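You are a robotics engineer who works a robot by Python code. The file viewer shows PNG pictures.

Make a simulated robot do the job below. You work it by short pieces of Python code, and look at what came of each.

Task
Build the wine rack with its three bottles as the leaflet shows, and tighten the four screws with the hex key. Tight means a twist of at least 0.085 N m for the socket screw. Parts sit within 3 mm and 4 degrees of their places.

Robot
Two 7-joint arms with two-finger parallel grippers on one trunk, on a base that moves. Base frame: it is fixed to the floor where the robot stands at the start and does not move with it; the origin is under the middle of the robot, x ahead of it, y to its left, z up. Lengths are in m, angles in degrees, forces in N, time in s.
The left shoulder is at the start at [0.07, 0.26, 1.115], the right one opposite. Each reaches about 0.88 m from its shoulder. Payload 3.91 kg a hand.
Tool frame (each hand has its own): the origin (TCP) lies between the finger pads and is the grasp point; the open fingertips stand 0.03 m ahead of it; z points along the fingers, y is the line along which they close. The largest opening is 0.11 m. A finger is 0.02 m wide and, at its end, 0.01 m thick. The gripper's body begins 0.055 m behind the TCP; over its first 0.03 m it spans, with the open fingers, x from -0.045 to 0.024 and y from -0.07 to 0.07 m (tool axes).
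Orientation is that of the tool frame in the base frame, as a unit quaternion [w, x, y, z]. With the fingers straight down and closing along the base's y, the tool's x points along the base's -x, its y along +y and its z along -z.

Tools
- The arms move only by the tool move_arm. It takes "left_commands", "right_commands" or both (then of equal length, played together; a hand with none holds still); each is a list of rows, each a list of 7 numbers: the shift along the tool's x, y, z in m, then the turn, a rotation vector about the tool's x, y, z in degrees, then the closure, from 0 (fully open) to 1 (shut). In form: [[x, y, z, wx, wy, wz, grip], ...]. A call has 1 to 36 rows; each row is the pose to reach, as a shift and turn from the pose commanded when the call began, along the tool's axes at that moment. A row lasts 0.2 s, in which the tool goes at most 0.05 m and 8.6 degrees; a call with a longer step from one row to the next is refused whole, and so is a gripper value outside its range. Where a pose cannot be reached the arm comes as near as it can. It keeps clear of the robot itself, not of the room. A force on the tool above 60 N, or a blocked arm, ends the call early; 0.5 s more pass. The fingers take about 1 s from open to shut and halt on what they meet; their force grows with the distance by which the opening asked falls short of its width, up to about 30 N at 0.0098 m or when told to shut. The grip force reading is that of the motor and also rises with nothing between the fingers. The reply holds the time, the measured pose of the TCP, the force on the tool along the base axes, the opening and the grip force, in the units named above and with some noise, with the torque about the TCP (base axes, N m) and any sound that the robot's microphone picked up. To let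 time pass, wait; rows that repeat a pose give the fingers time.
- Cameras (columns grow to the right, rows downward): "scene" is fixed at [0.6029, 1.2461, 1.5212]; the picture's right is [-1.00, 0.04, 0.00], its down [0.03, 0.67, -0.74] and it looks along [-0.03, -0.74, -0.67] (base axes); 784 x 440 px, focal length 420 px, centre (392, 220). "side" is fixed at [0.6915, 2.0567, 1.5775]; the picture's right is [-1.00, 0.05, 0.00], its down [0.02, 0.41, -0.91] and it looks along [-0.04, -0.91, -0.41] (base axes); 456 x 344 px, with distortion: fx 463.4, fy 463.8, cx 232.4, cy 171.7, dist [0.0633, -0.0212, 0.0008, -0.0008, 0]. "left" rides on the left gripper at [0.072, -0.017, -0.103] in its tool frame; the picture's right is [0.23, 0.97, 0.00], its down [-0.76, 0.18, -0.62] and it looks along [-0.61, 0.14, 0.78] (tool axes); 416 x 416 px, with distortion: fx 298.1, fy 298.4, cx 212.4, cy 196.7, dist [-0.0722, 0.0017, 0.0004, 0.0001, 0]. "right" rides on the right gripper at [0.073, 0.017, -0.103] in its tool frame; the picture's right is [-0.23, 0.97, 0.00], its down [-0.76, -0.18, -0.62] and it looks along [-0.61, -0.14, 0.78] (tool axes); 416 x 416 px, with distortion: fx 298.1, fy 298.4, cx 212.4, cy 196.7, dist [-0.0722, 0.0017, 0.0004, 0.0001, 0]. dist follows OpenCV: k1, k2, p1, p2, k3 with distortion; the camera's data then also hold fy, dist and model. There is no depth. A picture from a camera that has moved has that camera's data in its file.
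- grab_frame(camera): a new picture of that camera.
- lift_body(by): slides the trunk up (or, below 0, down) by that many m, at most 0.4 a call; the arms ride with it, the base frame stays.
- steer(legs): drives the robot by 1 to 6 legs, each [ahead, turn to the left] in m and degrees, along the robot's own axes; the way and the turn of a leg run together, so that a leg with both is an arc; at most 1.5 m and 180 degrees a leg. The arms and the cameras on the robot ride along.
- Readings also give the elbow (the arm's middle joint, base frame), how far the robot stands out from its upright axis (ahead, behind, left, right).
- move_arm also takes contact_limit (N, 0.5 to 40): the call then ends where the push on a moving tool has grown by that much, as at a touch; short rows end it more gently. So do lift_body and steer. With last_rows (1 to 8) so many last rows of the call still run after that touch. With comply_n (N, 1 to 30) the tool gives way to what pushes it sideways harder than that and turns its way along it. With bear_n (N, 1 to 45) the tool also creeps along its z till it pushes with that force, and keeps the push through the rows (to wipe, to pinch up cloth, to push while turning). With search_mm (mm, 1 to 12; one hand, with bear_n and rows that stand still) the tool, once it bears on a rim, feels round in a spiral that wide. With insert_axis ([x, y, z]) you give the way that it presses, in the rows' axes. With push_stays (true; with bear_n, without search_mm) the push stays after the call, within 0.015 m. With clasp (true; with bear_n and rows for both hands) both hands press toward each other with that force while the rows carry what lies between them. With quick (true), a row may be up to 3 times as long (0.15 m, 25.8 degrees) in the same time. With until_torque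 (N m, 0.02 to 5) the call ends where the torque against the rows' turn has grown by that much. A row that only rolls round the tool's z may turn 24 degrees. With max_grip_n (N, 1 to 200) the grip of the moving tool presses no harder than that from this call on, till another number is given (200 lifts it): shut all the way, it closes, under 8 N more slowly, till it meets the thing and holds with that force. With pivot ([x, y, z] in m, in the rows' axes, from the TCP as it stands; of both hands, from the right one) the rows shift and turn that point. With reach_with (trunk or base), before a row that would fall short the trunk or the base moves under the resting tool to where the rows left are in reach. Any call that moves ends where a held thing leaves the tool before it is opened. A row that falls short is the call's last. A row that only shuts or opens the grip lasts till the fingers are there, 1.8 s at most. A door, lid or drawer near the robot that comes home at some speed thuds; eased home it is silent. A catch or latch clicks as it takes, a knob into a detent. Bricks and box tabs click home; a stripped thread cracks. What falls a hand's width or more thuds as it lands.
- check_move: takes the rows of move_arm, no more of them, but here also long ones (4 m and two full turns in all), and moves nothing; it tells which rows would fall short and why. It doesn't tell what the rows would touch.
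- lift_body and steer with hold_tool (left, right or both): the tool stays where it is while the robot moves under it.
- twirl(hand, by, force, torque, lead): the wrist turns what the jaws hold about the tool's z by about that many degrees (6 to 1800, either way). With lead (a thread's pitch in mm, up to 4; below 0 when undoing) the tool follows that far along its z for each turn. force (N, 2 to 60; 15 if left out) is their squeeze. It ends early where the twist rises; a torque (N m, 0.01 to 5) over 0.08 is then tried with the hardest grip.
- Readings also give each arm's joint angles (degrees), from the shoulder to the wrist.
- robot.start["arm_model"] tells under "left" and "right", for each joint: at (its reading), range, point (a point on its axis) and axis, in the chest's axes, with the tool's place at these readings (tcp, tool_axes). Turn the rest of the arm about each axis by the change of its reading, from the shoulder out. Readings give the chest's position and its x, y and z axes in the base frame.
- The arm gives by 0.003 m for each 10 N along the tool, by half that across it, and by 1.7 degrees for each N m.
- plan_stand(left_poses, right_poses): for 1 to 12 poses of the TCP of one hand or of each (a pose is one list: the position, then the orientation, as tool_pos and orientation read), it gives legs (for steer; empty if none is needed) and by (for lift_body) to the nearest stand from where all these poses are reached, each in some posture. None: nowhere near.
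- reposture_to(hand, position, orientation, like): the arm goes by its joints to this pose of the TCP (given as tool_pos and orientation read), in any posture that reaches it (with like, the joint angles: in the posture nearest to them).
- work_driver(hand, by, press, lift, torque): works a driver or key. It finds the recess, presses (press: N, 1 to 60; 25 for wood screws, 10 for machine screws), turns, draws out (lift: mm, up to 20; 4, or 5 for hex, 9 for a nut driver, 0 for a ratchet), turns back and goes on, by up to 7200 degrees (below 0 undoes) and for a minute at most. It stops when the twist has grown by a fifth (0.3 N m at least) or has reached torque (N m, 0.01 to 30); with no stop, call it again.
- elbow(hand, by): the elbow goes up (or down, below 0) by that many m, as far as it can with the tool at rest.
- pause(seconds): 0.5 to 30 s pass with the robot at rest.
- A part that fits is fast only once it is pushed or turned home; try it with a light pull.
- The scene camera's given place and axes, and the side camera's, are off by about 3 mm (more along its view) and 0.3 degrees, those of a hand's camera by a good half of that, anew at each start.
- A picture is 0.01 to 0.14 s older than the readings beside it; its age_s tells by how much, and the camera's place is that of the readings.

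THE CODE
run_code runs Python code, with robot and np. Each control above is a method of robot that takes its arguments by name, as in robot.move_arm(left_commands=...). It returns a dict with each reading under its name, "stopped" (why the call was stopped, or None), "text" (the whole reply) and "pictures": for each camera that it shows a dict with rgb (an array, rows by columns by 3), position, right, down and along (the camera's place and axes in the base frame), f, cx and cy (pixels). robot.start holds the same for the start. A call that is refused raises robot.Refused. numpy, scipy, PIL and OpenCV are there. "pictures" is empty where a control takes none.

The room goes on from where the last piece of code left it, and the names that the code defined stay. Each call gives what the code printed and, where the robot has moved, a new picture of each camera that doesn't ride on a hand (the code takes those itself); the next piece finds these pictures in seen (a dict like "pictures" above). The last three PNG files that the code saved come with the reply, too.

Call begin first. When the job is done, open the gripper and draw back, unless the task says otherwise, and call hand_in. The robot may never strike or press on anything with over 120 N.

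Request:
begin()

```text
The code runs in /workdir/runs/start0.
t: 0.0
left_tool_pos: [0.4341, 0.4612, 0.9751]
left_orientation: [-0.001, 0.0, 1.0, 0.0]
left_contact_force: [-0.7, -0.6, 0.6]
left_ft_torque: [-0.01, -0.01, -0.02]
left_finger_gap: 0.1101
left_gripper_force: 0.1
left_joint angles: [-28.8, 129.8, 21.1, 114.5, -62.2, 25.1, 138.2]
left_elbow: [0.2171, 0.5426, 1.3222]
right_tool_pos: [0.3126, 0.0488, 1.014]
right_orientation: [-0.001, 0.0, 1.0, 0.0]
right_contact_force: [-0.2, -0.6, -0.2]
right_ft_torque: [0.02, -0.02, 0.02]
right_finger_gap: 0.1097
right_gripper_force: 0.1
right_joint angles: [133.8, -7.0, -97.9, 118.6, -55.2, 31.0, -137.6]
right_elbow: [0.341, -0.1846, 1.3661]
trunk travel left (down, up): [-0.625, 0.315]
robot x, y, heading: [0.0029, 0.0012, -0.0]
stands out: [0.487, 0.284, 0.628, 0.323]
chest position: [-0.0007, 0.0002, 1.1155]
chest axes: [[1.0, 0.0, -0.0001], [0.0, 1.0, -0.0002], [0.0001, 0.0002, 1.0]]
at 0 s; pictures: scene, side
```

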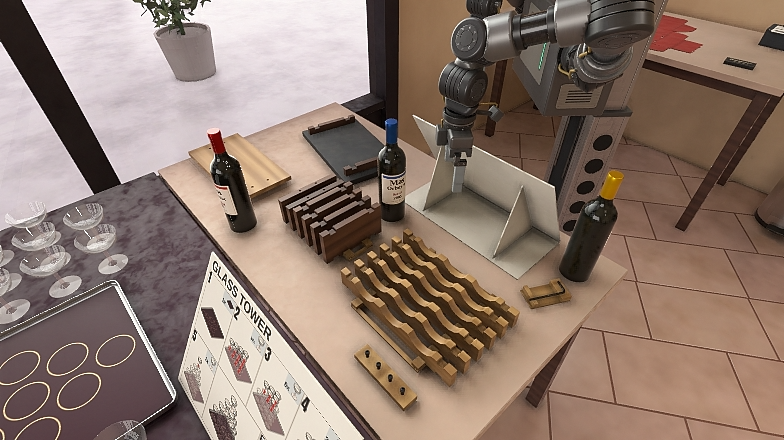

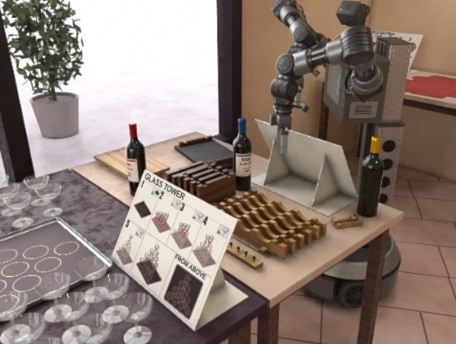

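```python
from PIL import Image
import json, os
print(robot.start.keys())
print(json.dumps(robot.start['arm_model'])[:4000])
for k,v in robot.start['pictures'].items():
    print(k,{a:b for a,b in v.items() if a!='rgb'})
def save(p,name,scale=1):
    im=Image.fromarray(p['rgb'] if isinstance(p,dict) else p)
    if scale!=1: im=im.resize((int(im.width*scale),int(im.height*scale)),Image.LANCZOS)
    im.save(name)
r=robot.grab_frame(camera='left'); print(r.keys()); print(r['text'])
save(r['pictures']['left'],'l.png',2)
print({a:b for a,b in r['pictures']['left'].items() if a!='rgb'})
r=robot.grab_frame(camera='right')
save(r['pictures']['right'],'r.png',2)
save(robot.start['pictures']['scene'],'s.png',2)
print(dir(robot))
```

```text
dict_keys(['stopped', 'text', 't', 'left_tool_pos', 'left_orientation', 'left_contact_force', 'left_ft_torque', 'left_finger_gap', 'left_gripper_force', 'left_joint angles', 'left_elbow', 'right_tool_pos', 'right_orientation', 'right_contact_force', 'right_ft_torque', 'right_finger_gap', 'right_gripper_force', 'right_joint angles', 'right_elbow', 'trunk travel left (down, up)', 'robot x, y, heading', 'stands out', 'chest position', 'chest axes', 'pictures', 'arm_model'])
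{"left": {"at": [-28.85, 129.81, 21.1, 114.49, -62.25, 25.1, 138.2], "range": [[-66.0, 170.0], [-23.0, 147.0], [-147.0, 147.0], [2.0, 144.0], [-84.0, 84.0], [-115.0, 115.0], [-172.0, 172.0]], "point": [[0.0698, 0.1875, 0.0001], [0.0698, 0.2599, 0.0001], [0.1049, 0.3471, 0.0638], [0.2162, 0.5434, 0.206], [0.4082, 0.4395, 0.1213], [0.4327, 0.4614, 0.0511], [0.4327, 0.4614, -0.0039]], "axis": [[0.0, -1.0, -0.0002], [0.876, 0.0001, -0.4823], [-0.3088, -0.7681, -0.561], [-0.0303, 0.5974, -0.8013], [-0.6751, -0.6034, -0.4244], [-0.6664, 0.7456, 0.0], [-0.0002, -0.0002, 1.0]], "slides": [false, false, false, false, false, false, false], "tcp": [0.4327, 0.4615, -0.1389], "tool_axes": [[-1.0, 0.0001, -0.0002], [0.0001, 1.0, 0.0002], [0.0002, 0.0002, -1.0]]}, "right": {"at": [133.8, -6.98, -97.88, 118.64, -55.18, 30.99, -137.65], "range": [[-66.0, 170.0], [-23.0, 147.0], [-147.0, 147.0], [2.0, 144.0], [-84.0, 84.0], [-115.0, 115.0], [-172.0, 172.0]], "point": [[0.0698, -0.1881, 0.0], [0.0698, -0.2604, 0.0], [0.1512, -0.2466, 0.078], [0.3411, -0.184, 0.2544], [0.2827, 0.0207, 0.1569], [0.3122, 0.0477, 0.0904], [0.3123, 0.0477, 0.0354]], "axis": [[0.0, -1.0, -0.0002], [0.6922, 0.0002, -0.7217], [0.7163, 0.1214, 0.6871], [-0.6977, 0.1359, 0.7033], [0.6325, 0.5778, 0.5158], [-0.6745, 0.7383, 0.0], [0.0008, 0.0008, -1.0]], "slides": [false, false, false, false, false, false, false], "tcp": [0.3124, 0.0478, -0.0996], "tool_axes": [[-1.0, -0.0011, -0.0008], [-0.0011, 1.0, 0.0008], [0.0008, 0.0008, -1.0]]}}
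scene {'position': array([0.6029, 1.2461, 1.5212]), 'right': array([-0.9992,  0.0411,  0.    ]), 'down': array([ 0.0276,  0.6704, -0.7415]), 'along': array([-0.0305, -0.7409, -0.6709]), 'f': 420.1, 'cx': 392.0, 'cy': 220.0, 'age_s': 0.072}
right {'position': array([0.2404, 0.0641, 1.1178]), 'right': array([2.267e-01, 9.740e-01, 7.000e-04]), 'down': array([ 0.762 , -0.1779,  0.6228]), 'along': array([ 0.6067, -0.1407, -0.7825]), 'f': 298.1, 'cx': 212.4, 'cy': 196.7, 'fy': 298.4, 'dist': array([-0.0722,  0.0017,  0.0004,  0.0001,  0.    ]), 'model': 'radial', 'age_s': 0.038}
left {'position': array([0.3602, 0.4442, 1.0776]), 'right': array([-2.273e-01,  9.738e-01,  1.000e-04]), 'down': array([0.7619, 0.1778, 0.6229]), 'along': array([ 0.6066,  0.1417, -0.7822]), 'f': 298.1, 'cx': 212.4, 'cy': 196.7, 'fy': 298.4, 'dist': array([-0.0722,  0.0017,  0.0004,  0.0001,  0.    ]), 'model': 'radial', 'age_s': 0.023}
side {'position': array([0.6915, 2.0567, 1.5775]), 'right': array([-0.9989,  0.0473,  0.    ]), 'down': array([ 0.0196,  0.4134, -0.9103]), 'along': array([-0.0431, -0.9093, -0.4139]), 'f': 463.4, 'cx': 232.4, 'cy': 171.7, 'fy': 463.8, 'dist': array([ 0.0633, -0.0212,  0.0008, -0.0008,  0.    ]), 'model': 'radial', 'age_s': 0.109}
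dict_keys(['stopped', 'text', 'taken', 'pictures'])
taken
{'position': array([0.3602, 0.4442, 1.0776]), 'right': array([-2.273e-01,  9.738e-01,  1.000e-04]), 'down': array([0.7619, 0.1778, 0.6229]), 'along': array([ 0.6066,  0.1417, -0.7822]), 'f': 298.1, 'cx': 212.4, 'cy': 196.7, 'fy': 298.4, 'dist': array([-0.0722,  0.0017,  0.0004,  0.0001,  0.    ]), 'model': 'radial', 'age_s': 0.023}
['Refused', '__class__', '__delattr__', '__dict__', '__dir__', '__doc__', '__eq__', '__firstlineno__', '__format__', '__ge__', '__getattr__', '__getattribute__', '__getstate__', '__gt__', '__hash__', '__init__', '__init_subclass__', '__le__', '__lt__', '__module__', '__ne__', '__new__', '__reduce__', '__reduce_ex__', '__repr__', '__setattr__', '__sizeof__', '__static_attributes__', '__str__', '__subclasshook__', '__weakref__', '_answer', '_n', 'start']
at 0 s; pictures: l.png, r.png, s.png
```

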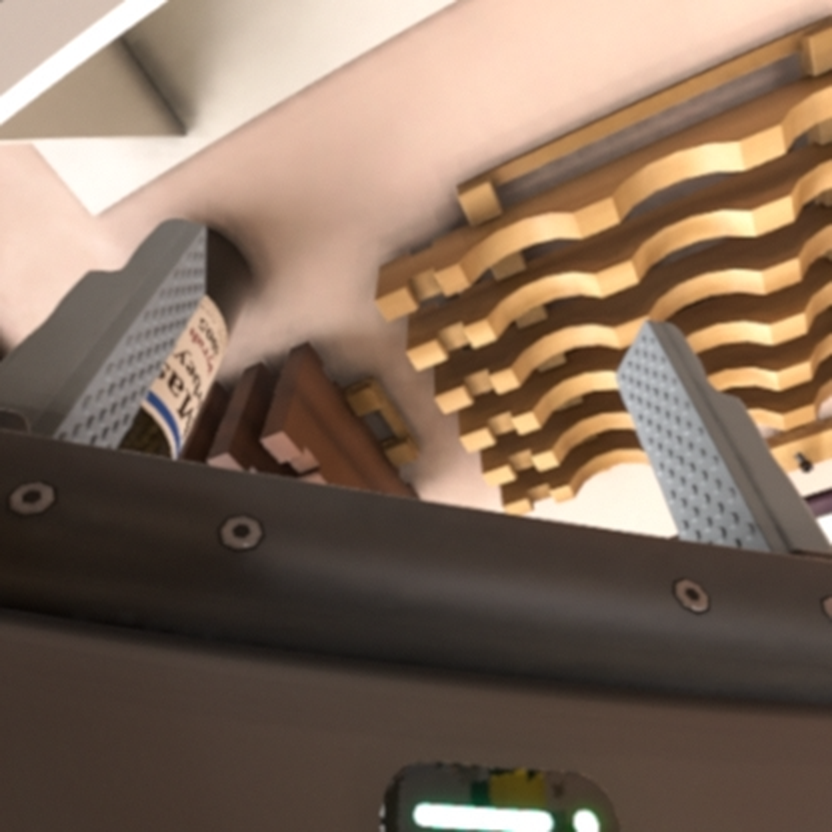

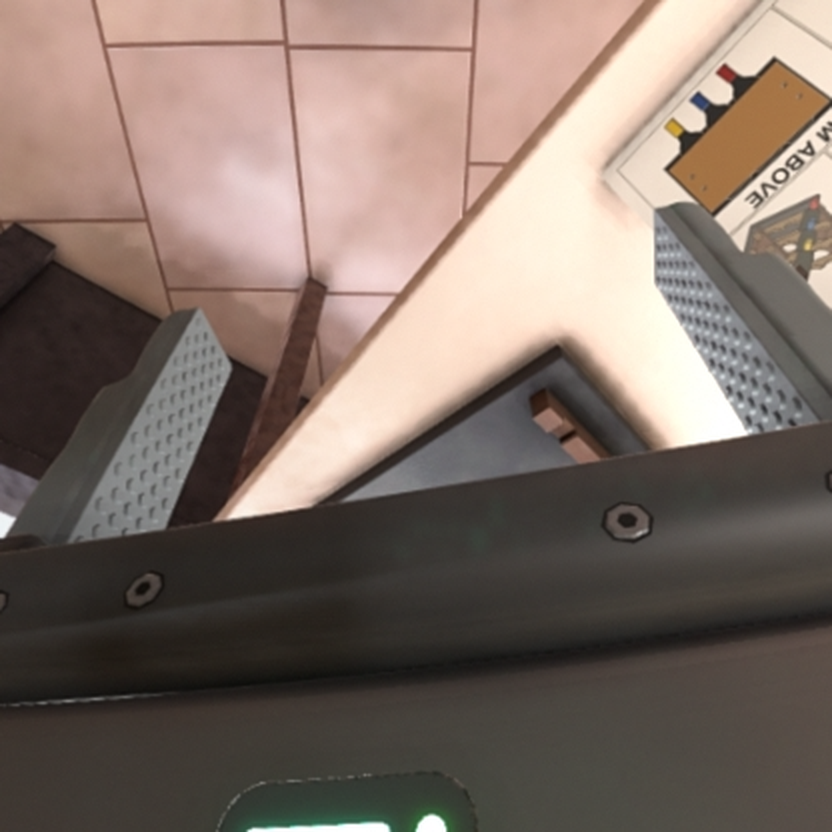

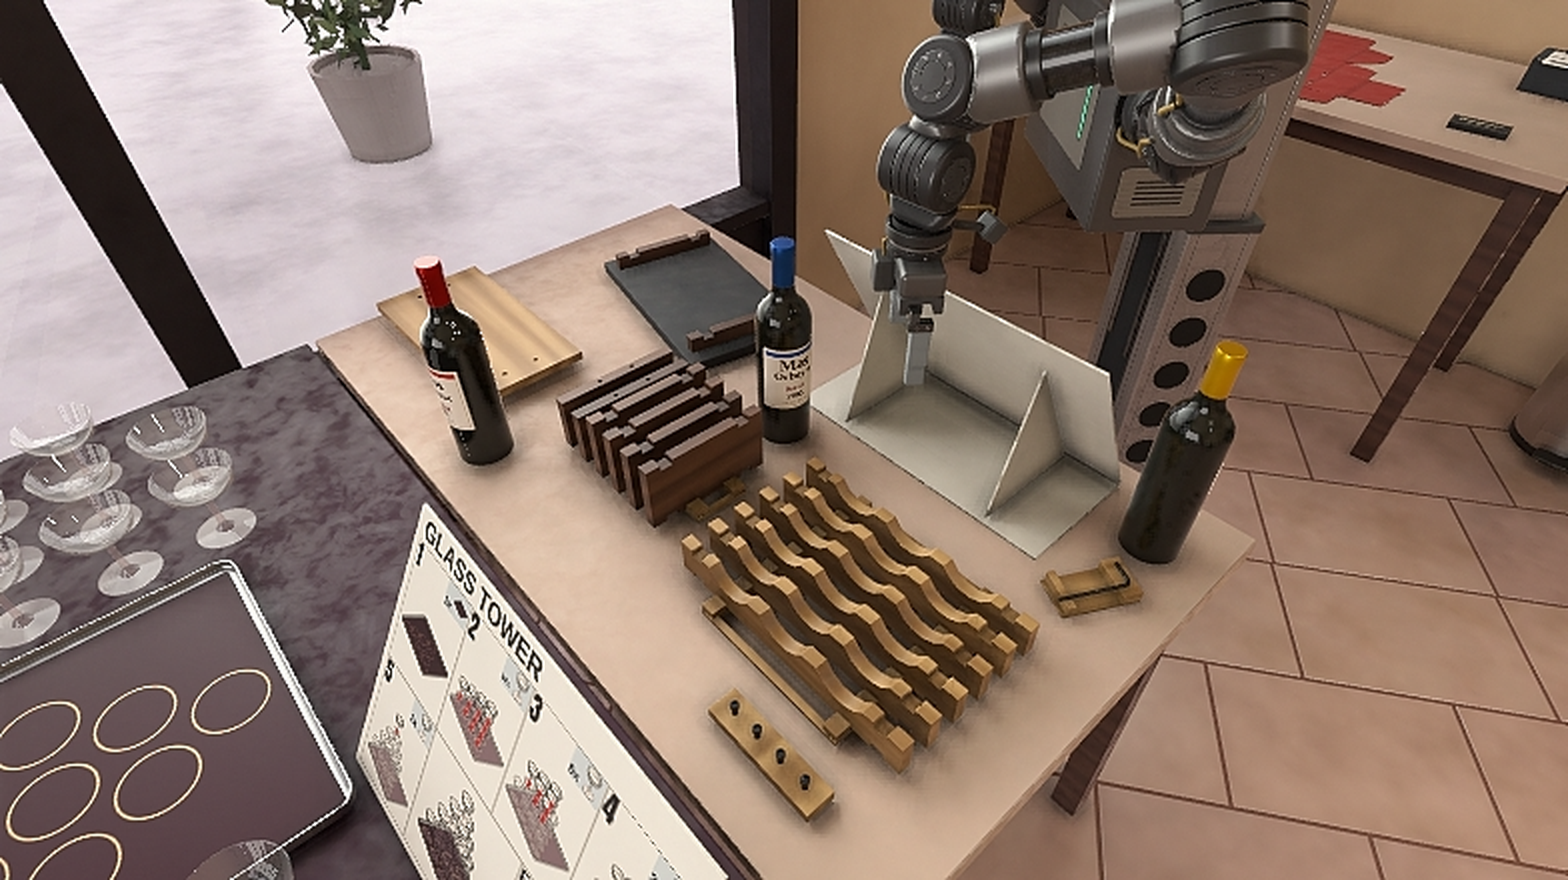

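```python
lib = r'''
import numpy as np, cv2
from PIL import Image, ImageDraw
from scipy.spatial.transform import Rotation as Rot, Slerp
np.set_printoptions(precision=4,suppress=True,linewidth=160)
def Kof(p):
    return np.array([[p['f'],0,p['cx']],[0,p.get('fy',p['f']),p['cy']],[0,0,1.]])
def Dof(p):
    return np.array(p.get('dist',np.zeros(5)),float)
def Rc(p):
    M=np.array([p['right'],p['down'],p['along']],float).T
    u,s,vt=np.linalg.svd(M); return u@vt
def ray(p,uv):
    n=cv2.undistortPoints(np.array([[uv]],float),Kof(p),Dof(p))[0,0]
    d=Rc(p)@np.array([n[0],n[1],1.]); return np.array(p['position'],float),d/np.linalg.norm(d)
def onz(p,uv,z):
    o,d=ray(p,uv); return o+d*(z-o[2])/d[2]
def proj(p,X):
    X=np.atleast_2d(np.array(X,float))
    Xc=(X-np.array(p['position']))@Rc(p)
    uv,_=cv2.projectPoints(Xc,np.zeros(3),np.zeros(3),Kof(p),Dof(p))
    return uv[:,0,:]
def tri(*obs):
    A=np.zeros((3,3));b=np.zeros(3);rs=[]
    for p,uv in obs:
        o,d=ray(p,uv);M=np.eye(3)-np.outer(d,d);A+=M;b+=M@o;rs.append((o,M))
    X=np.linalg.solve(A,b)
    return X,[round(float(np.linalg.norm(M@(X-o))),4) for o,M in rs]
def save(p,name,scale=1,rot=False):
    im=Image.fromarray(p['rgb'] if isinstance(p,dict) else p)
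    if rot: im=im.rotate(180)
    if scale!=1: im=im.resize((int(im.width*scale),int(im.height*scale)),Image.LANCZOS)
    im.save(name)
def crop(p,box,name,scale=4,grid=20,pts=None):
    a=p['rgb'] if isinstance(p,dict) else p
    x0,y0,x1,y1=box
    im=Image.fromarray(a).crop(box).resize((int((x1-x0)*scale),int((y1-y0)*scale)),Image.BICUBIC)
    d=ImageDraw.Draw(im)
    if grid:
        for x in range((x0//grid+1)*grid,x1,grid):
            X=(x+.5-x0)*scale; d.line([(X,0),(X,8)],fill=(0,255,255)); d.text((X+2,8),str(x),fill=(0,255,255))
            for y in range((y0//grid+1)*grid,y1,grid):
                Y=(y+.5-y0)*scale; d.line([(X-2,Y),(X+2,Y)],fill=(0,255,255)); d.line([(X,Y-2),(X,Y+2)],fill=(0,255,255))
        for y in range((y0//grid+1)*grid,y1,grid):
            Y=(y+.5-y0)*scale; d.line([(0,Y),(8,Y)],fill=(0,255,255)); d.text((10,Y-5),str(y),fill=(0,255,255))
    if pts is not None:
        for u,v in pts:
            X=(u+.5-x0)*scale;Y=(v+.5-y0)*scale
            d.ellipse([X-3,Y-3,X+3,Y+3],outline=(255,0,255))
    if name: im.save(name)
    return im
def q2R(q): return Rot.from_quat([q[1],q[2],q[3],q[0]]).as_matrix()
def R2q(R):
    q=Rot.from_matrix(R).as_quat(); return [float(q[3]),float(q[0]),float(q[1]),float(q[2])]
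'''
open('lib.py','w').write(lib); exec(lib)
S0=robot.start['pictures']['scene']; D0=robot.start['pictures']['side']
crop(S0,(140,80,400,300),'a.png',5)
crop(S0,(330,100,640,440),'b.png',4)
crop(D0,(80,100,420,344),'c.png',4)
```

```text
at 0 s; pictures: a.png, b.png, c.png
```

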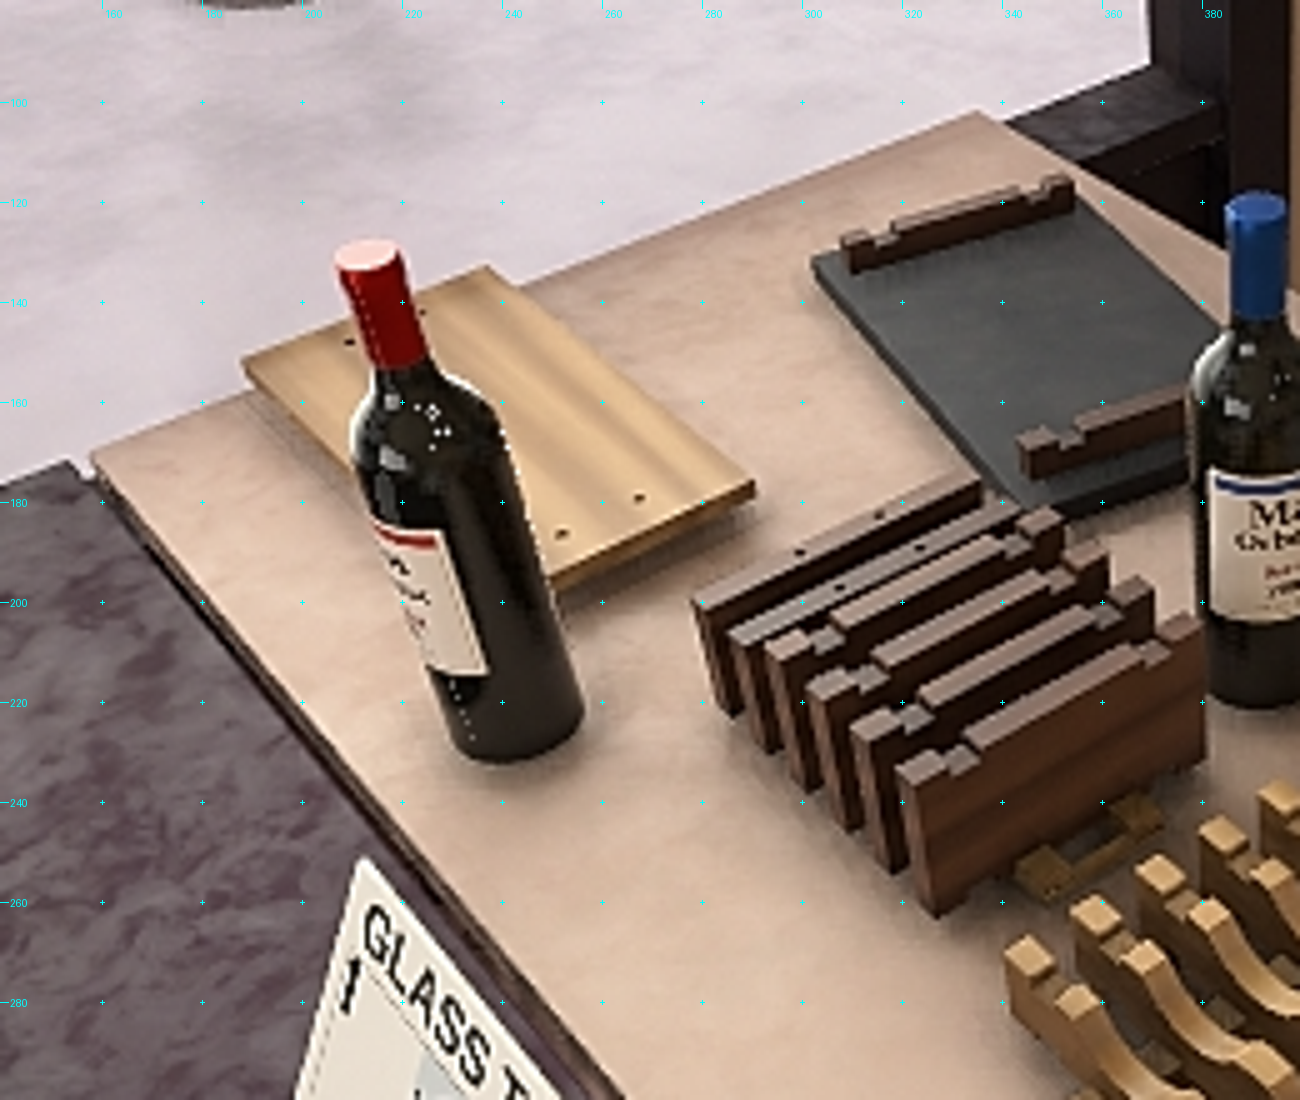

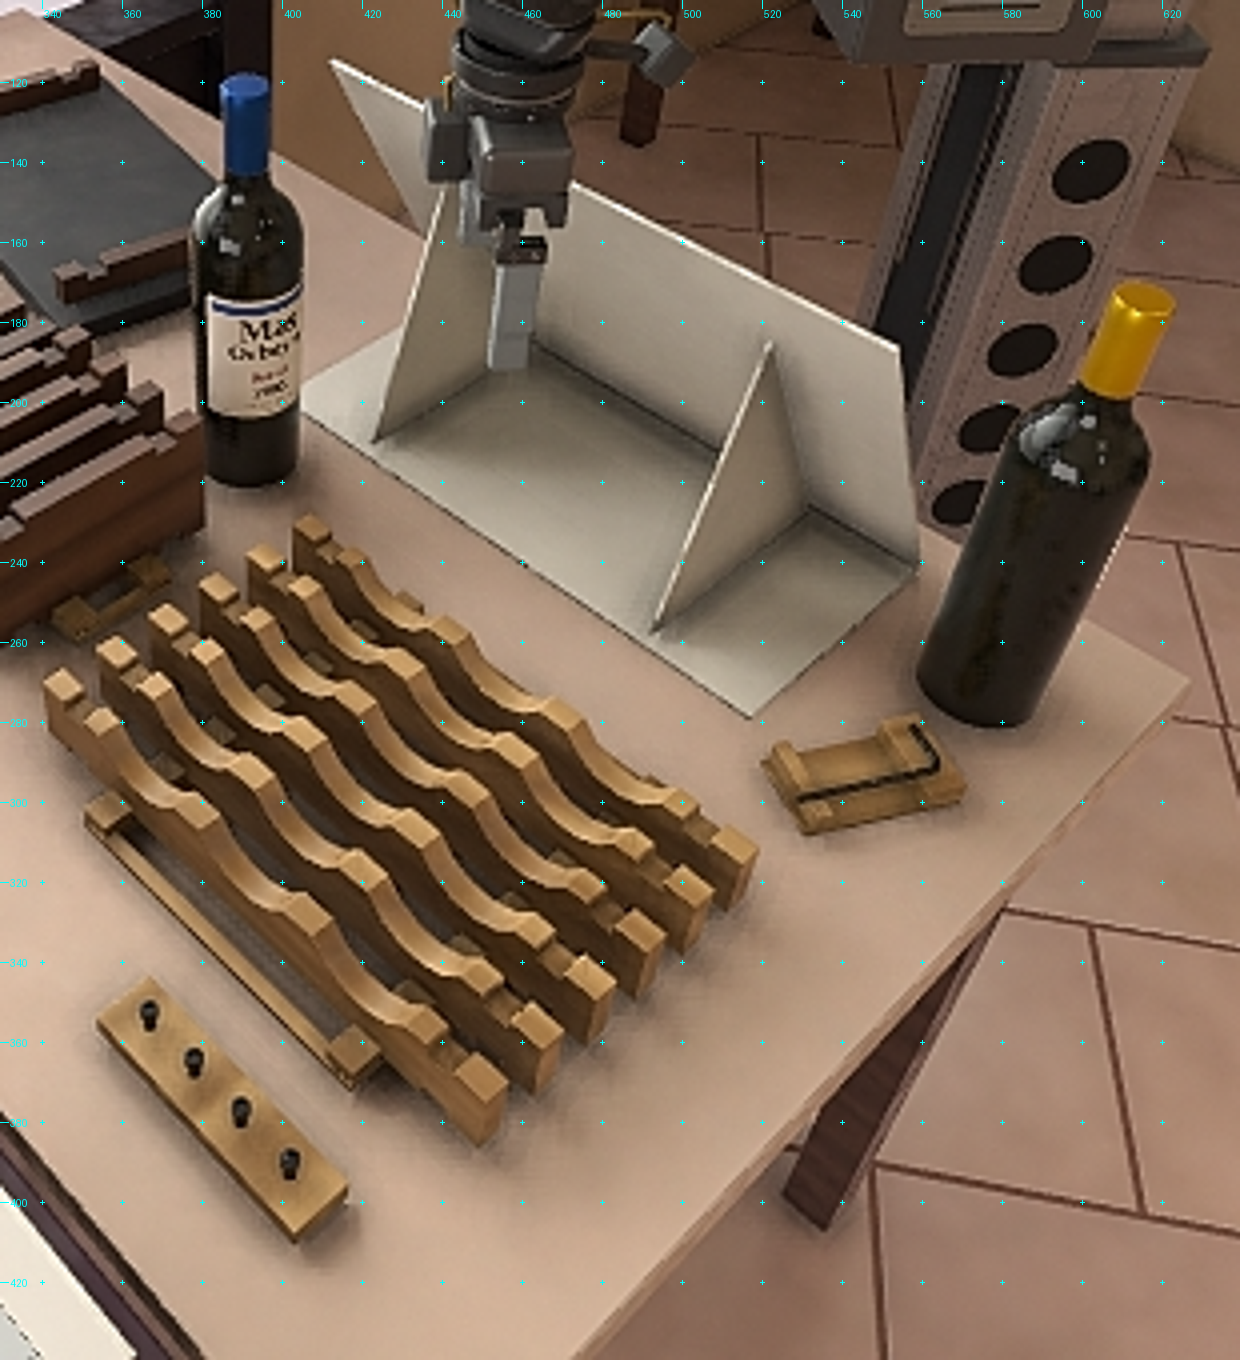

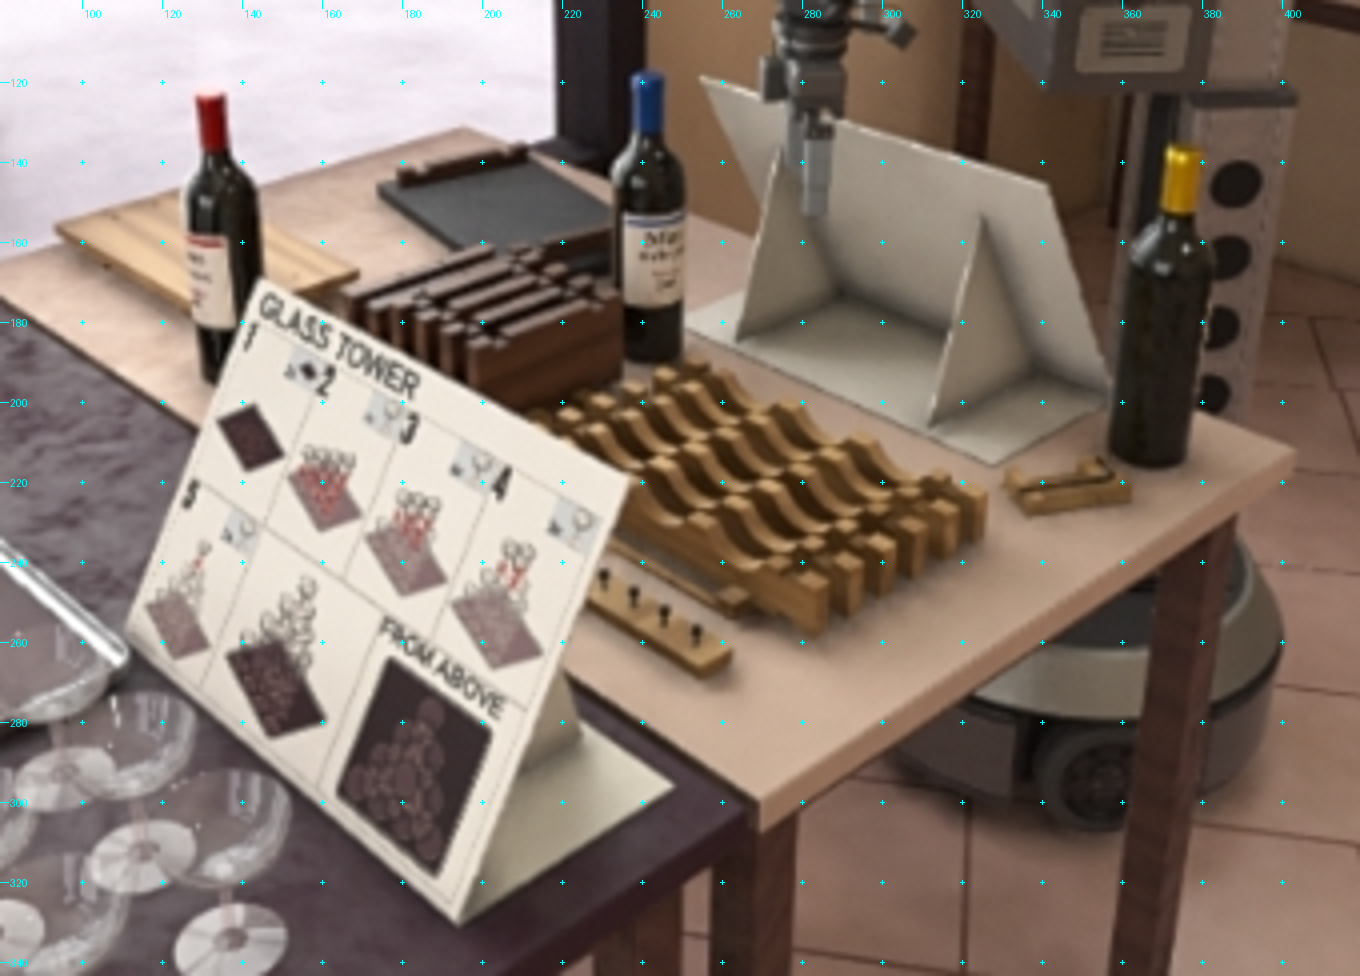

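```python
P={'tab_near_left':((626.5,269.5),(402.5,212)),'tab_near_right':((335,101.5),(195.5,131)),
'leaf_top_r':((412.5,114.5),(254.5,118.5)),'leaf_top_l':((554,186.5),(340.5,145.5)),'leafbase_l':((517,278.5),(327,215)),
'red':((213,130.5),(131.8,123.5)),'blue':((390.5,120.5),(241,118)),'yellow':((615,174.5),(375,136.5)),
'screw4':((402,389.5),(253.5,256.5)),'top_c':((290.5,175.5),(169,167)),'top_c2':((187.5,151),(93,156)),'base_c':((301.5,131),(173.5,146))}
for k,(a,b) in P.items(): print(k,tri((S0,a),(D0,b)))
```

```text
tab_near_left (array([-0.0087,  0.5777,  0.7277]), [0.0004, 0.0004])
tab_near_right (array([ 0.7775, -0.3974,  0.712 ]), [0.0041, 0.0041])
leaf_top_r (array([0.5129, 0.2604, 0.9948]), [0.0036, 0.0036])
leaf_top_l (array([0.2473, 0.581 , 0.9978]), [0.0017, 0.0017])
leafbase_l (array([0.2764, 0.6021, 0.7359]), [0.002, 0.002])
red (array([0.9956, 0.3392, 1.0061]), [0.0014, 0.0014])
blue (array([0.573 , 0.3392, 1.0227]), [0.0038, 0.0038])
yellow (array([0.1362, 0.5901, 1.0314]), [0.0006, 0.0006])
screw4 (array([0.5698, 0.8743, 0.753 ]), [0.001, 0.001])
top_c (array([0.8801, 0.1631, 0.7426]), [0.0037, 0.0037])
top_c2 (array([ 1.2508, -0.0029,  0.7347]), [0.0011, 0.0011])
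base_c (array([ 0.8823, -0.1355,  0.7267]), [0.0027, 0.0027])
at 0 s; pictures: none, as the robot has not moved
```

```python
for k,a in {'nl':(626.5,269.5),'nr':(335,101.5),'fr':(157.5,170.5)}.items(): print(k,onz(S0,a,0.73))
print('fl',onz(D0,(269.5,300),0.73))
def ortho(p,z,c,ang,w,h,res,name=None,grid=0.05):
    # plan view: up in picture = direction ang (deg), centre c
    a=np.radians(ang); u=np.array([np.cos(a),np.sin(a),0]); r=np.array([np.sin(a),-np.cos(a),0])
    W,H=int(w/res),int(h/res)
    xs=(np.arange(W)-W/2+.5)*res; ys=(H/2-.5-np.arange(H))*res
    G=np.array([c[0],c[1],z])+xs[None,:,None]*r+ys[:,None,None]*u
    Xc=(G.reshape(-1,3)-np.array(p['position']))@Rc(p)
    x=Xc[:,0]/Xc[:,2];y=Xc[:,1]/Xc[:,2];k=Dof(p);r2=x*x+y*y
    s=1+k[0]*r2+k[1]*r2*r2
    xd=x*s+2*k[2]*x*y+k[3]*(r2+2*x*x); yd=y*s+k[2]*(r2+2*y*y)+2*k[3]*x*y
    K=Kof(p);U=(K[0,0]*xd+K[0,2]);V=(K[1,1]*yd+K[1,2]);bad=(Xc[:,2]<0.01)|(r2>2.0);U[bad]=-10
    im=cv2.remap(p['rgb'],U.reshape(H,W).astype('f'),V.reshape(H,W).astype('f'),cv2.INTER_CUBIC)
    im=Image.fromarray(im)
    if name: im.save(name)
    return im
im=ortho(S0,0.73,(0.6,0.3),0,1.8,1.8,0.0015)
d=ImageDraw.Draw(im)
for x in np.arange(-0.2,1.5,0.1):
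    for y in np.arange(-0.5,1.2,0.1):
        U=600-(y-0.3)/0.0015;V=600-(x-0.6)/0.0015
        d.ellipse([U-2,V-2,U+2,V+2],fill=(0,255,255))
        if round(x*10)%2==0 and round(y*10)%2==0: d.text((U+3,V),f'{x:.1f},{y:.1f}',fill=(0,0,255))
im.save('a.png')
```

```text
nl [-0.0074  0.5794  0.73  ]
nr [ 0.7696 -0.3569  0.73  ]
fr [1.3133 0.1034 0.73  ]
fl [0.5419 1.0465 0.73  ]
at 0 s; pictures: a.png
```

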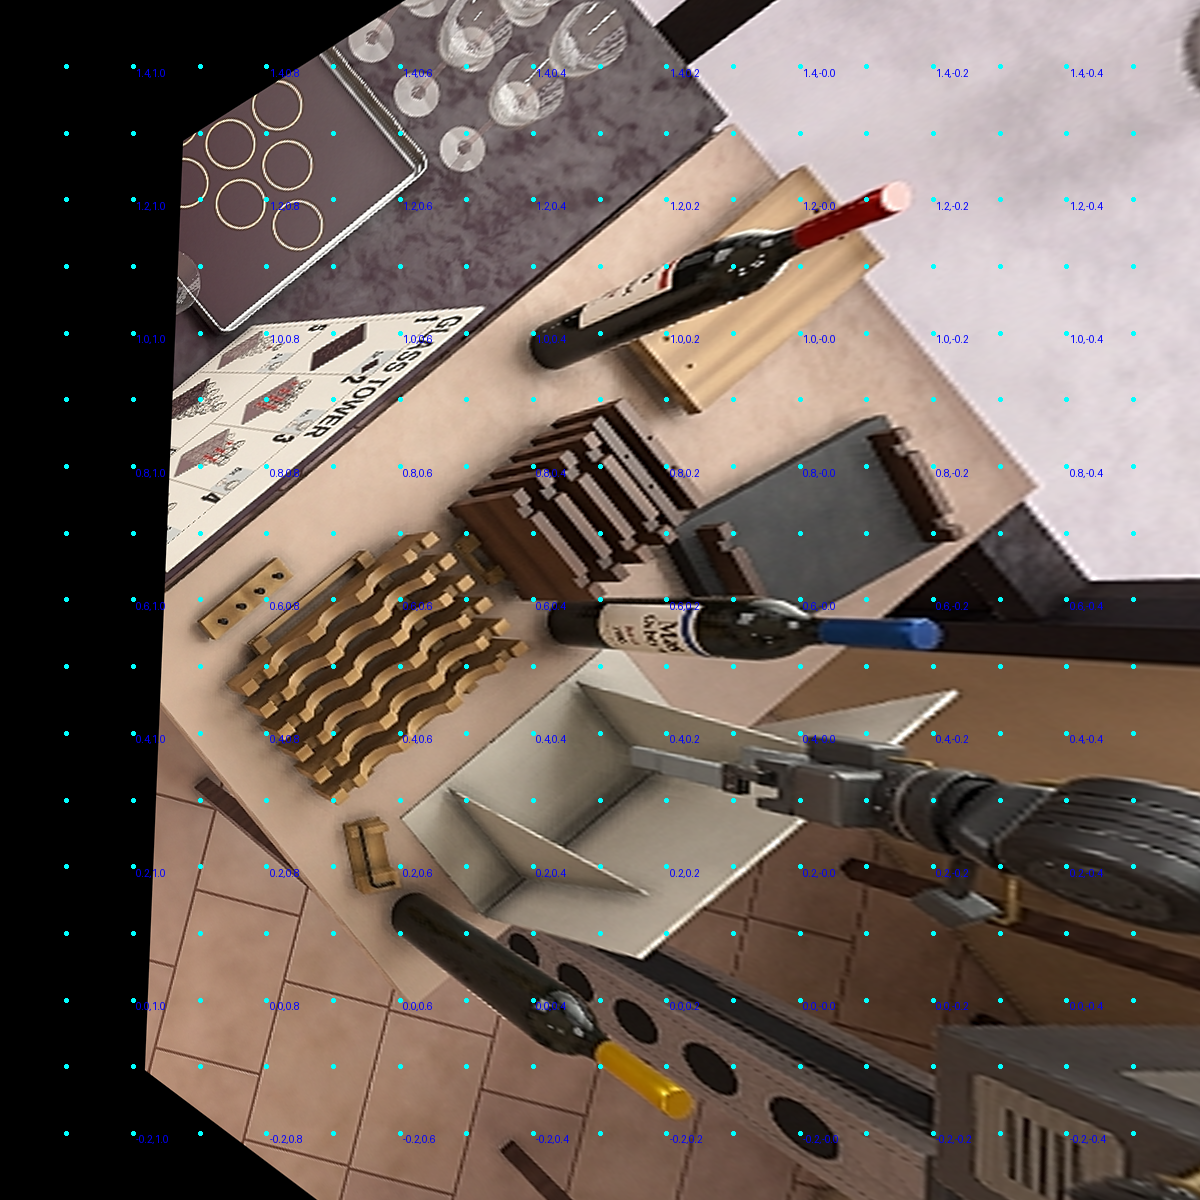

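```python
lib2 = r'''
ST={}
def upd(r):
    for k,v in r.items():
        if k not in('pictures',): ST[k]=v
    return r
R0=np.array([[-1.,0,0],[0,1,0],[0,0,-1]])
def Rz(a): return Rot.from_euler('z',a,degrees=True).as_matrix()
def Ry(a): return Rot.from_euler('y',a,degrees=True).as_matrix()
def Rx(a): return Rot.from_euler('x',a,degrees=True).as_matrix()
def ori(yaw,pitch=0,roll=0):
    # yaw: heading of the tool's -x ; pitch>0: fingers lean forward along that heading
    return Rz(yaw)@Ry(-pitch)@R0@Rz(roll)
def pose(h): return np.array(ST[h+'_tool_pos'],float),q2R(ST[h+'_orientation'])
GR={'left':0.,'right':0.}
def gap2g(gap): return float(np.clip(1-gap/0.11,0,1))
def rows_to(h,wps,step=0.04,ang=7.,grip=None,start=None):
    p0,Ra=pose(h) if start is None else start
    g=GR[h] if grip is None else grip
    rows=[];pc,Rcur=p0,Ra
    for p,R in wps:
        p=np.array(p,float); R=Rcur if R is None else R
        rv=Rot.from_matrix(Rcur.T@R).as_rotvec()
        n=max(1,int(np.ceil(np.linalg.norm(p-pc)/step-1e-6)),int(np.ceil(np.degrees(np.linalg.norm(rv))/ang-1e-6)))
        for i in range(1,n+1):
            pi=pc+(p-pc)*i/n; Ri=Rcur@Rot.from_rotvec(rv*i/n).as_matrix()
            rows.append([*map(float,Ra.T@(pi-p0)),*map(float,Rot.from_matrix(Ra.T@Ri).as_rotvec(degrees=True)),g])
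        pc,Rcur=p,R
    return rows
def brief(h,r=None):
    p,R=pose(h)
    print(h,'p',p,'z',R[:,2].round(3),'yaw',round(np.degrees(np.arctan2(-R[0,1],R[1,1])),1),'F',ST[h+'_contact_force'],'T',ST[h+'_ft_torque'],'gap',ST[h+'_finger_gap'],ST[h+'_gripper_force'],'q',ST[h+'_joint angles'],'stop',ST.get('stopped'),'t',ST['t'])
LAST={}
def mv(h,rows,**kw):
    r=upd(robot.move_arm(**{h+'_commands':rows},**kw)); GR[h]=rows[-1][6]; LAST['r']=r
    return r
def go(h,p,R=None,step=0.04,ang=7.,grip=None,via=(),quiet=False,**kw):
    wps=list(via)+[(p,R)]
    rows=rows_to(h,wps,step,ang,grip)
    if len(rows)>36:
        assert not via
        p0,Ra=pose(h); R=Ra if R is None else R
        f=35/len(rows); rv=Rot.from_matrix(Ra.T@R).as_rotvec()
        r=go(h,p0+(np.array(p)-p0)*f,Ra@Rot.from_rotvec(rv*f).as_matrix(),step,ang,grip,quiet=True,**kw)
        if r['stopped']: brief(h); return r
        return go(h,p,R,step,ang,grip,quiet=quiet,**kw)
    r=mv(h,rows,**kw)
    if not quiet or r['stopped']: brief(h)
    return r
def chk(h,wps,step=0.1,ang=15):
    rows=rows_to(h,wps,step,ang)
    r=robot.check_move(**{h+'_commands':rows}); return r['text']
CAM={'left':(np.array([0.072,-0.017,-0.103]),np.array([[0.23,0.97,0],[-0.76,0.18,-0.62],[-0.61,0.14,0.78]]).T),
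     'right':(np.array([0.073,0.017,-0.103]),np.array([[-0.23,0.97,0],[-0.76,-0.18,-0.62],[-0.61,-0.14,0.78]]).T)}
def lookp(h,target,R,dist,uv=(212,100)):
    c,M=CAM[h]; d=M@np.array([(uv[0]-212.4)/298,(uv[1]-196.7)/298,1]); d/=np.linalg.norm(d)
    return np.array(target)-R@(c+d*dist)
PIC={}
def snap(h,name=None,scale=2,rot=False):
    p=robot.grab_frame(camera=h)['pictures'][h]
    if name:
        PIC[name]=p; save(p,name+'.png',scale,rot)
    return p
TA=39.7
TU=Rz(TA)[:,0];TV=Rz(TA)[:,1]
def T(u,v,z): return TU*u+TV*v+np.array([0,0,z])
def toT(p): return np.array([p@TU,p@TV,p[2]])
'''
open('lib2.py','w').write(lib2); exec(lib2)
upd(robot.start)
r=upd(robot.lift_body(by=0.2)); print(r['text'])
R=ori(TA+13,15); p=lookp('right',T(0.485,0.08,0.865),R,0.36,(212,110)); print(p,toT(p))
print(chk('right',[(p,R)]))
```

```text
t: 3.0
left_tool_pos: [0.4344, 0.4638, 1.1751]
left_orientation: [-0.001, 0.0, 1.0, 0.0]
left_contact_force: [-0.5, 0.4, -0.3]
left_ft_torque: [-0.01, 0.01, 0.01]
left_finger_gap: 0.1101
left_gripper_force: 0.2
left_joint angles: [-28.8, 129.8, 21.1, 114.4, -62.3, 25.2, 138.1]
left_elbow: [0.2164, 0.5424, 1.5231]
right_tool_pos: [0.3133, 0.0497, 1.2155]
right_orientation: [-0.001, 0.0, 1.0, 0.0]
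right_contact_force: [-0.2, -0.2, 0.9]
right_ft_torque: [-0.01, -0.01, 0.03]
right_finger_gap: 0.1097
right_gripper_force: 0.0
right_joint angles: [133.8, -7.0, -97.9, 118.5, -55.3, 31.1, -137.8]
right_elbow: [0.3414, -0.1812, 1.567]
trunk travel left (down, up): [-0.825, 0.115]
robot x, y, heading: [0.0029, 0.0012, -0.0]
stands out: [0.488, 0.284, 0.628, 0.323]
chest position: [0.0004, -0.0001, 1.3141]
chest axes: [[1.0, 0.0, -0.0005], [0.0, 1.0, -0.0005], [0.0005, 0.0005, 1.0]]
[0.2391 0.2852 1.0708] [0.3661 0.0667 1.0708]
right hand would fall short: row 2, 3, 4 (row 2: the arm would meet the robot's body; short by 0.048 m and 9.0 degrees; no clear posture reaches the last pose from here; with reach_with the robot looks for a place from which the rows are in reach)
at 3 s; pictures: scene, side
```

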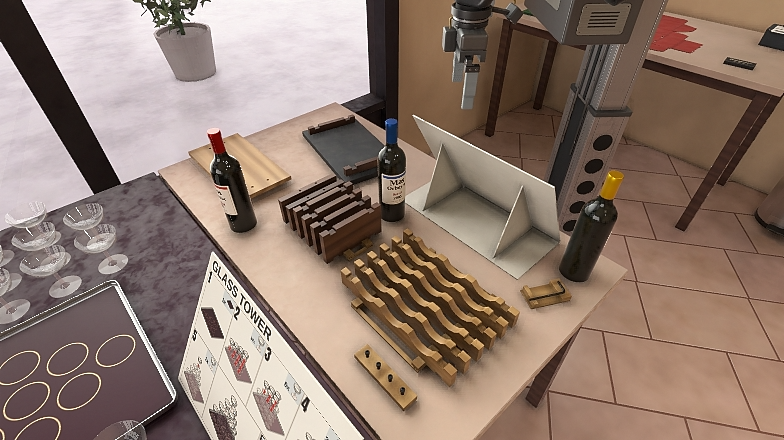

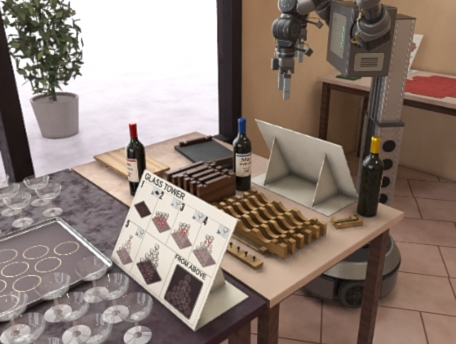

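```python
lib3 = r'''
from scipy.optimize import least_squares
AM=robot.start['arm_model']
def fk(h,q):
    m=AM[h];R=np.eye(3);t=np.zeros(3);pts=[];axs=[]
    for i in range(7):
        a=np.array(m['axis'][i]);a=a/np.linalg.norm(a);c=np.array(m['point'][i])
        pts.append(R@c+t);axs.append(R@a)
        Ri=Rot.from_rotvec(a*np.radians(q[i]-m['at'][i])).as_matrix()
        t=t+R@(c-Ri@c);R=R@Ri
    return R@np.array(m['tcp'])+t,R@np.array(m['tool_axes']).T,np.array(pts),np.array(axs)
def chest(): return np.array(ST['chest position'],float),np.array(ST['chest axes'],float).T
def ik(h,p,R,q0,ch=None,w=0.02,iters=60,margin=3):
    c,C=chest() if ch is None else ch
    pl=C.T@(np.array(p)-c);Rl=C.T@R
    rg=np.array(AM[h]['range']);lo=rg[:,0]+margin;hi=rg[:,1]-margin;mid=rg.mean(1);half=(hi-lo)/2
    q=np.clip(np.array(q0,float),lo,hi)
    for it in range(iters):
        P,Q,pts,axs=fk(h,q)
        e=np.r_[pl-P,0.3*Rot.from_matrix(Rl@Q.T).as_rotvec()]
        J=np.vstack([np.cross(axs,P-pts).T,0.3*axs.T])
        Ji=J.T@np.linalg.inv(J@J.T+1e-4*np.eye(6))
        g=-((q-mid)/half)**5*w*(1 if it<iters-8 else 0)
        dq=Ji@e+(np.eye(7)-Ji@J)@g*5
        dq=np.degrees(dq);dq*=min(1,20/np.abs(dq).max()) if np.abs(dq).max()>0 else 1
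        q=np.clip(q+dq,lo,hi)
    P,Q,pts,axs=fk(h,q)
    err=np.linalg.norm(np.r_[pl-P,0.3*Rot.from_matrix(Rl@Q.T).as_rotvec()])
    return q,err,pts@C.T+c,float(np.min(np.minimum(q-rg[:,0],rg[:,1]-q)))
def iks(h,p,R,n=14,ch=None,show=True):
    rg=np.array(AM[h]['range']);rs=np.random.RandomState(1);out=[]
    for k in range(n):
        q0=ST[h+'_joint angles'] if k==0 else rs.uniform(rg[:,0],rg[:,1])*0.8
        q,e,pts,m=ik(h,p,R,q0,ch)
        if e<0.002 and not any(np.abs(q-o[0]).max()<20 for o in out): out.append((q,pts,m))
    if show:
        for q,pts,m in out: print(q.round(0),'elbow',toT(pts[3]).round(2),'margin',round(m))
    return out
'''
open('lib3.py','w').write(lib3); exec(lib3)
for h in('left','right'):
    P,Q,pts,axs=fk(h,ST[h+'_joint angles']);c,C=chest();print(C@P+c,pose(h)[0])
    print(fk(h,np.zeros(7)))
r=upd(robot.steer(legs=[[0,39.7]])); print(r['text'])
```

```text
[0.4332 0.4616 1.1752] [0.4344 0.4638 1.1751]
(array([ 0.0701,  0.2602, -0.878 ]), array([[-1.    , -0.    ,  0.0002],
       [-0.    ,  1.    ,  0.0002],
       [-0.0002,  0.0002, -1.    ]]), array([[ 0.0698,  0.1875,  0.0001],
       [ 0.0698,  0.2599,  0.0001],
       [ 0.0699,  0.2599, -0.1134],
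       [ 0.101 ,  0.26  , -0.3784],
       [ 0.0701,  0.2601, -0.6105],
       [ 0.0701,  0.2601, -0.688 ],
       [ 0.0701,  0.2601, -0.743 ]]), array([[ 0.    , -1.    , -0.0002],
       [ 1.    ,  0.    ,  0.0002],
       [-0.0003, -0.0002,  1.    ],
       [ 0.    , -1.    , -0.0001],
       [ 1.    , -0.    ,  0.0003],
       [-0.0001, -1.    , -0.0002],
       [-0.0002, -0.0002,  1.    ]]))
[0.3133 0.0476 1.2146] [0.3133 0.0497 1.2155]
(array([ 0.0698, -0.2603, -0.8781]), array([[-1.    ,  0.    ,  0.    ],
       [ 0.    ,  1.    ,  0.0002],
       [-0.    ,  0.0002, -1.    ]]), array([[ 0.0698, -0.1881,  0.    ],
       [ 0.0698, -0.2604, -0.    ],
       [ 0.0698, -0.2604, -0.1136],
       [ 0.1007, -0.2604, -0.3784],
       [ 0.0697, -0.2603, -0.6105],
       [ 0.0698, -0.2604, -0.6881],
       [ 0.0698, -0.2603, -0.7431]]), array([[ 0.    , -1.    , -0.0002],
       [-1.    ,  0.0001, -0.0001],
       [ 0.0001,  0.0002, -1.    ],
       [-0.    , -1.    , -0.0002],
       [-1.    ,  0.    , -0.0001],
       [-0.    , -1.    , -0.0002],
       [ 0.    ,  0.0002, -1.    ]]))
t: 5.4
left_tool_pos: [0.0464, 0.6312, 1.1765]
left_orientation: [0.0, -0.333, 0.943, 0.0]
left_contact_force: [-0.1, 0.1, 0.6]
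left_ft_torque: [-0.01, 0.02, -0.01]
left_finger_gap: 0.1101
left_gripper_force: 0.0
left_joint angles: [-28.8, 129.8, 21.1, 114.5, -62.3, 25.2, 138.2]
left_elbow: [-0.1731, 0.5576, 1.5212]
right_tool_pos: [0.214, 0.2341, 1.214]
right_orientation: [0.0, -0.336, 0.942, 0.0]
right_contact_force: [-0.2, 1.3, 0.1]
right_ft_torque: [0.01, 0.0, 0.02]
right_finger_gap: 0.1097
right_gripper_force: 0.0
right_joint angles: [133.8, -7.0, -97.8, 118.5, -55.3, 31.1, -137.8]
right_elbow: [0.3793, 0.0724, 1.5679]
trunk travel left (down, up): [-0.824, 0.116]
robot x, y, heading: [0.0053, -0.0002, 38.8]
stands out: [0.488, 0.284, 0.627, 0.324]
chest position: [0.0017, 0.0003, 1.3143]
chest axes: [[0.7766, 0.63, -0.0005], [-0.63, 0.7766, 0.0006], [0.0007, -0.0001, 1.0]]
at 5 s; pictures: scene, side
```

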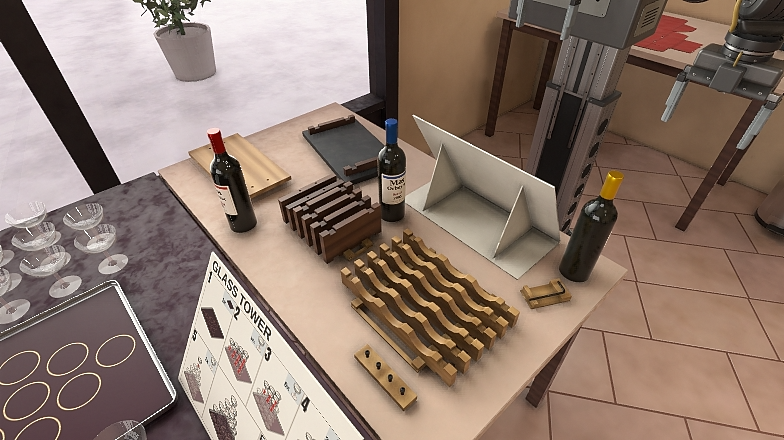

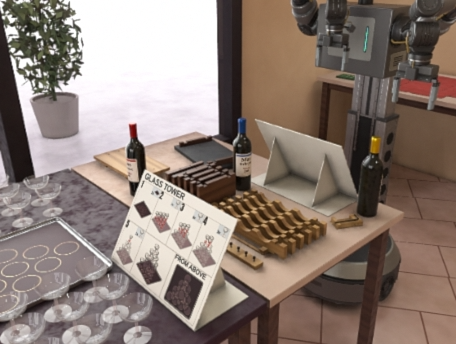

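```python
R=ori(TA+13,12); p=lookp('right',T(0.485,0.08,0.865),R,0.38,(212,105)); print(p,toT(p))
t=chk('right',[(p,R)]); print(t)
iks('right',p,R)
if 'short' not in t:
    go('right',p,R); snap('right','L0',2.5,True)
```

```text
[0.2414 0.289  1.0965] [0.3704 0.0682 1.0965]
every row is in reach
[ 119.  -16. -108.  115.  -60.    4. -154.] elbow [ 0.39 -0.13  1.48] margin 7
right p [0.2421 0.2912 1.0962] z [ 0.123  0.165 -0.979] yaw 52.5 F [-0.2, 0.4, 0.1] T [0.0, 0.04, 0.0] gap 0.1097 0.1 q [122.7, -17.0, -112.1, 114.9, -53.9, 5.2, -152.9] stop None t 6.8
at 7 s; pictures: scene, side, L0.png
```

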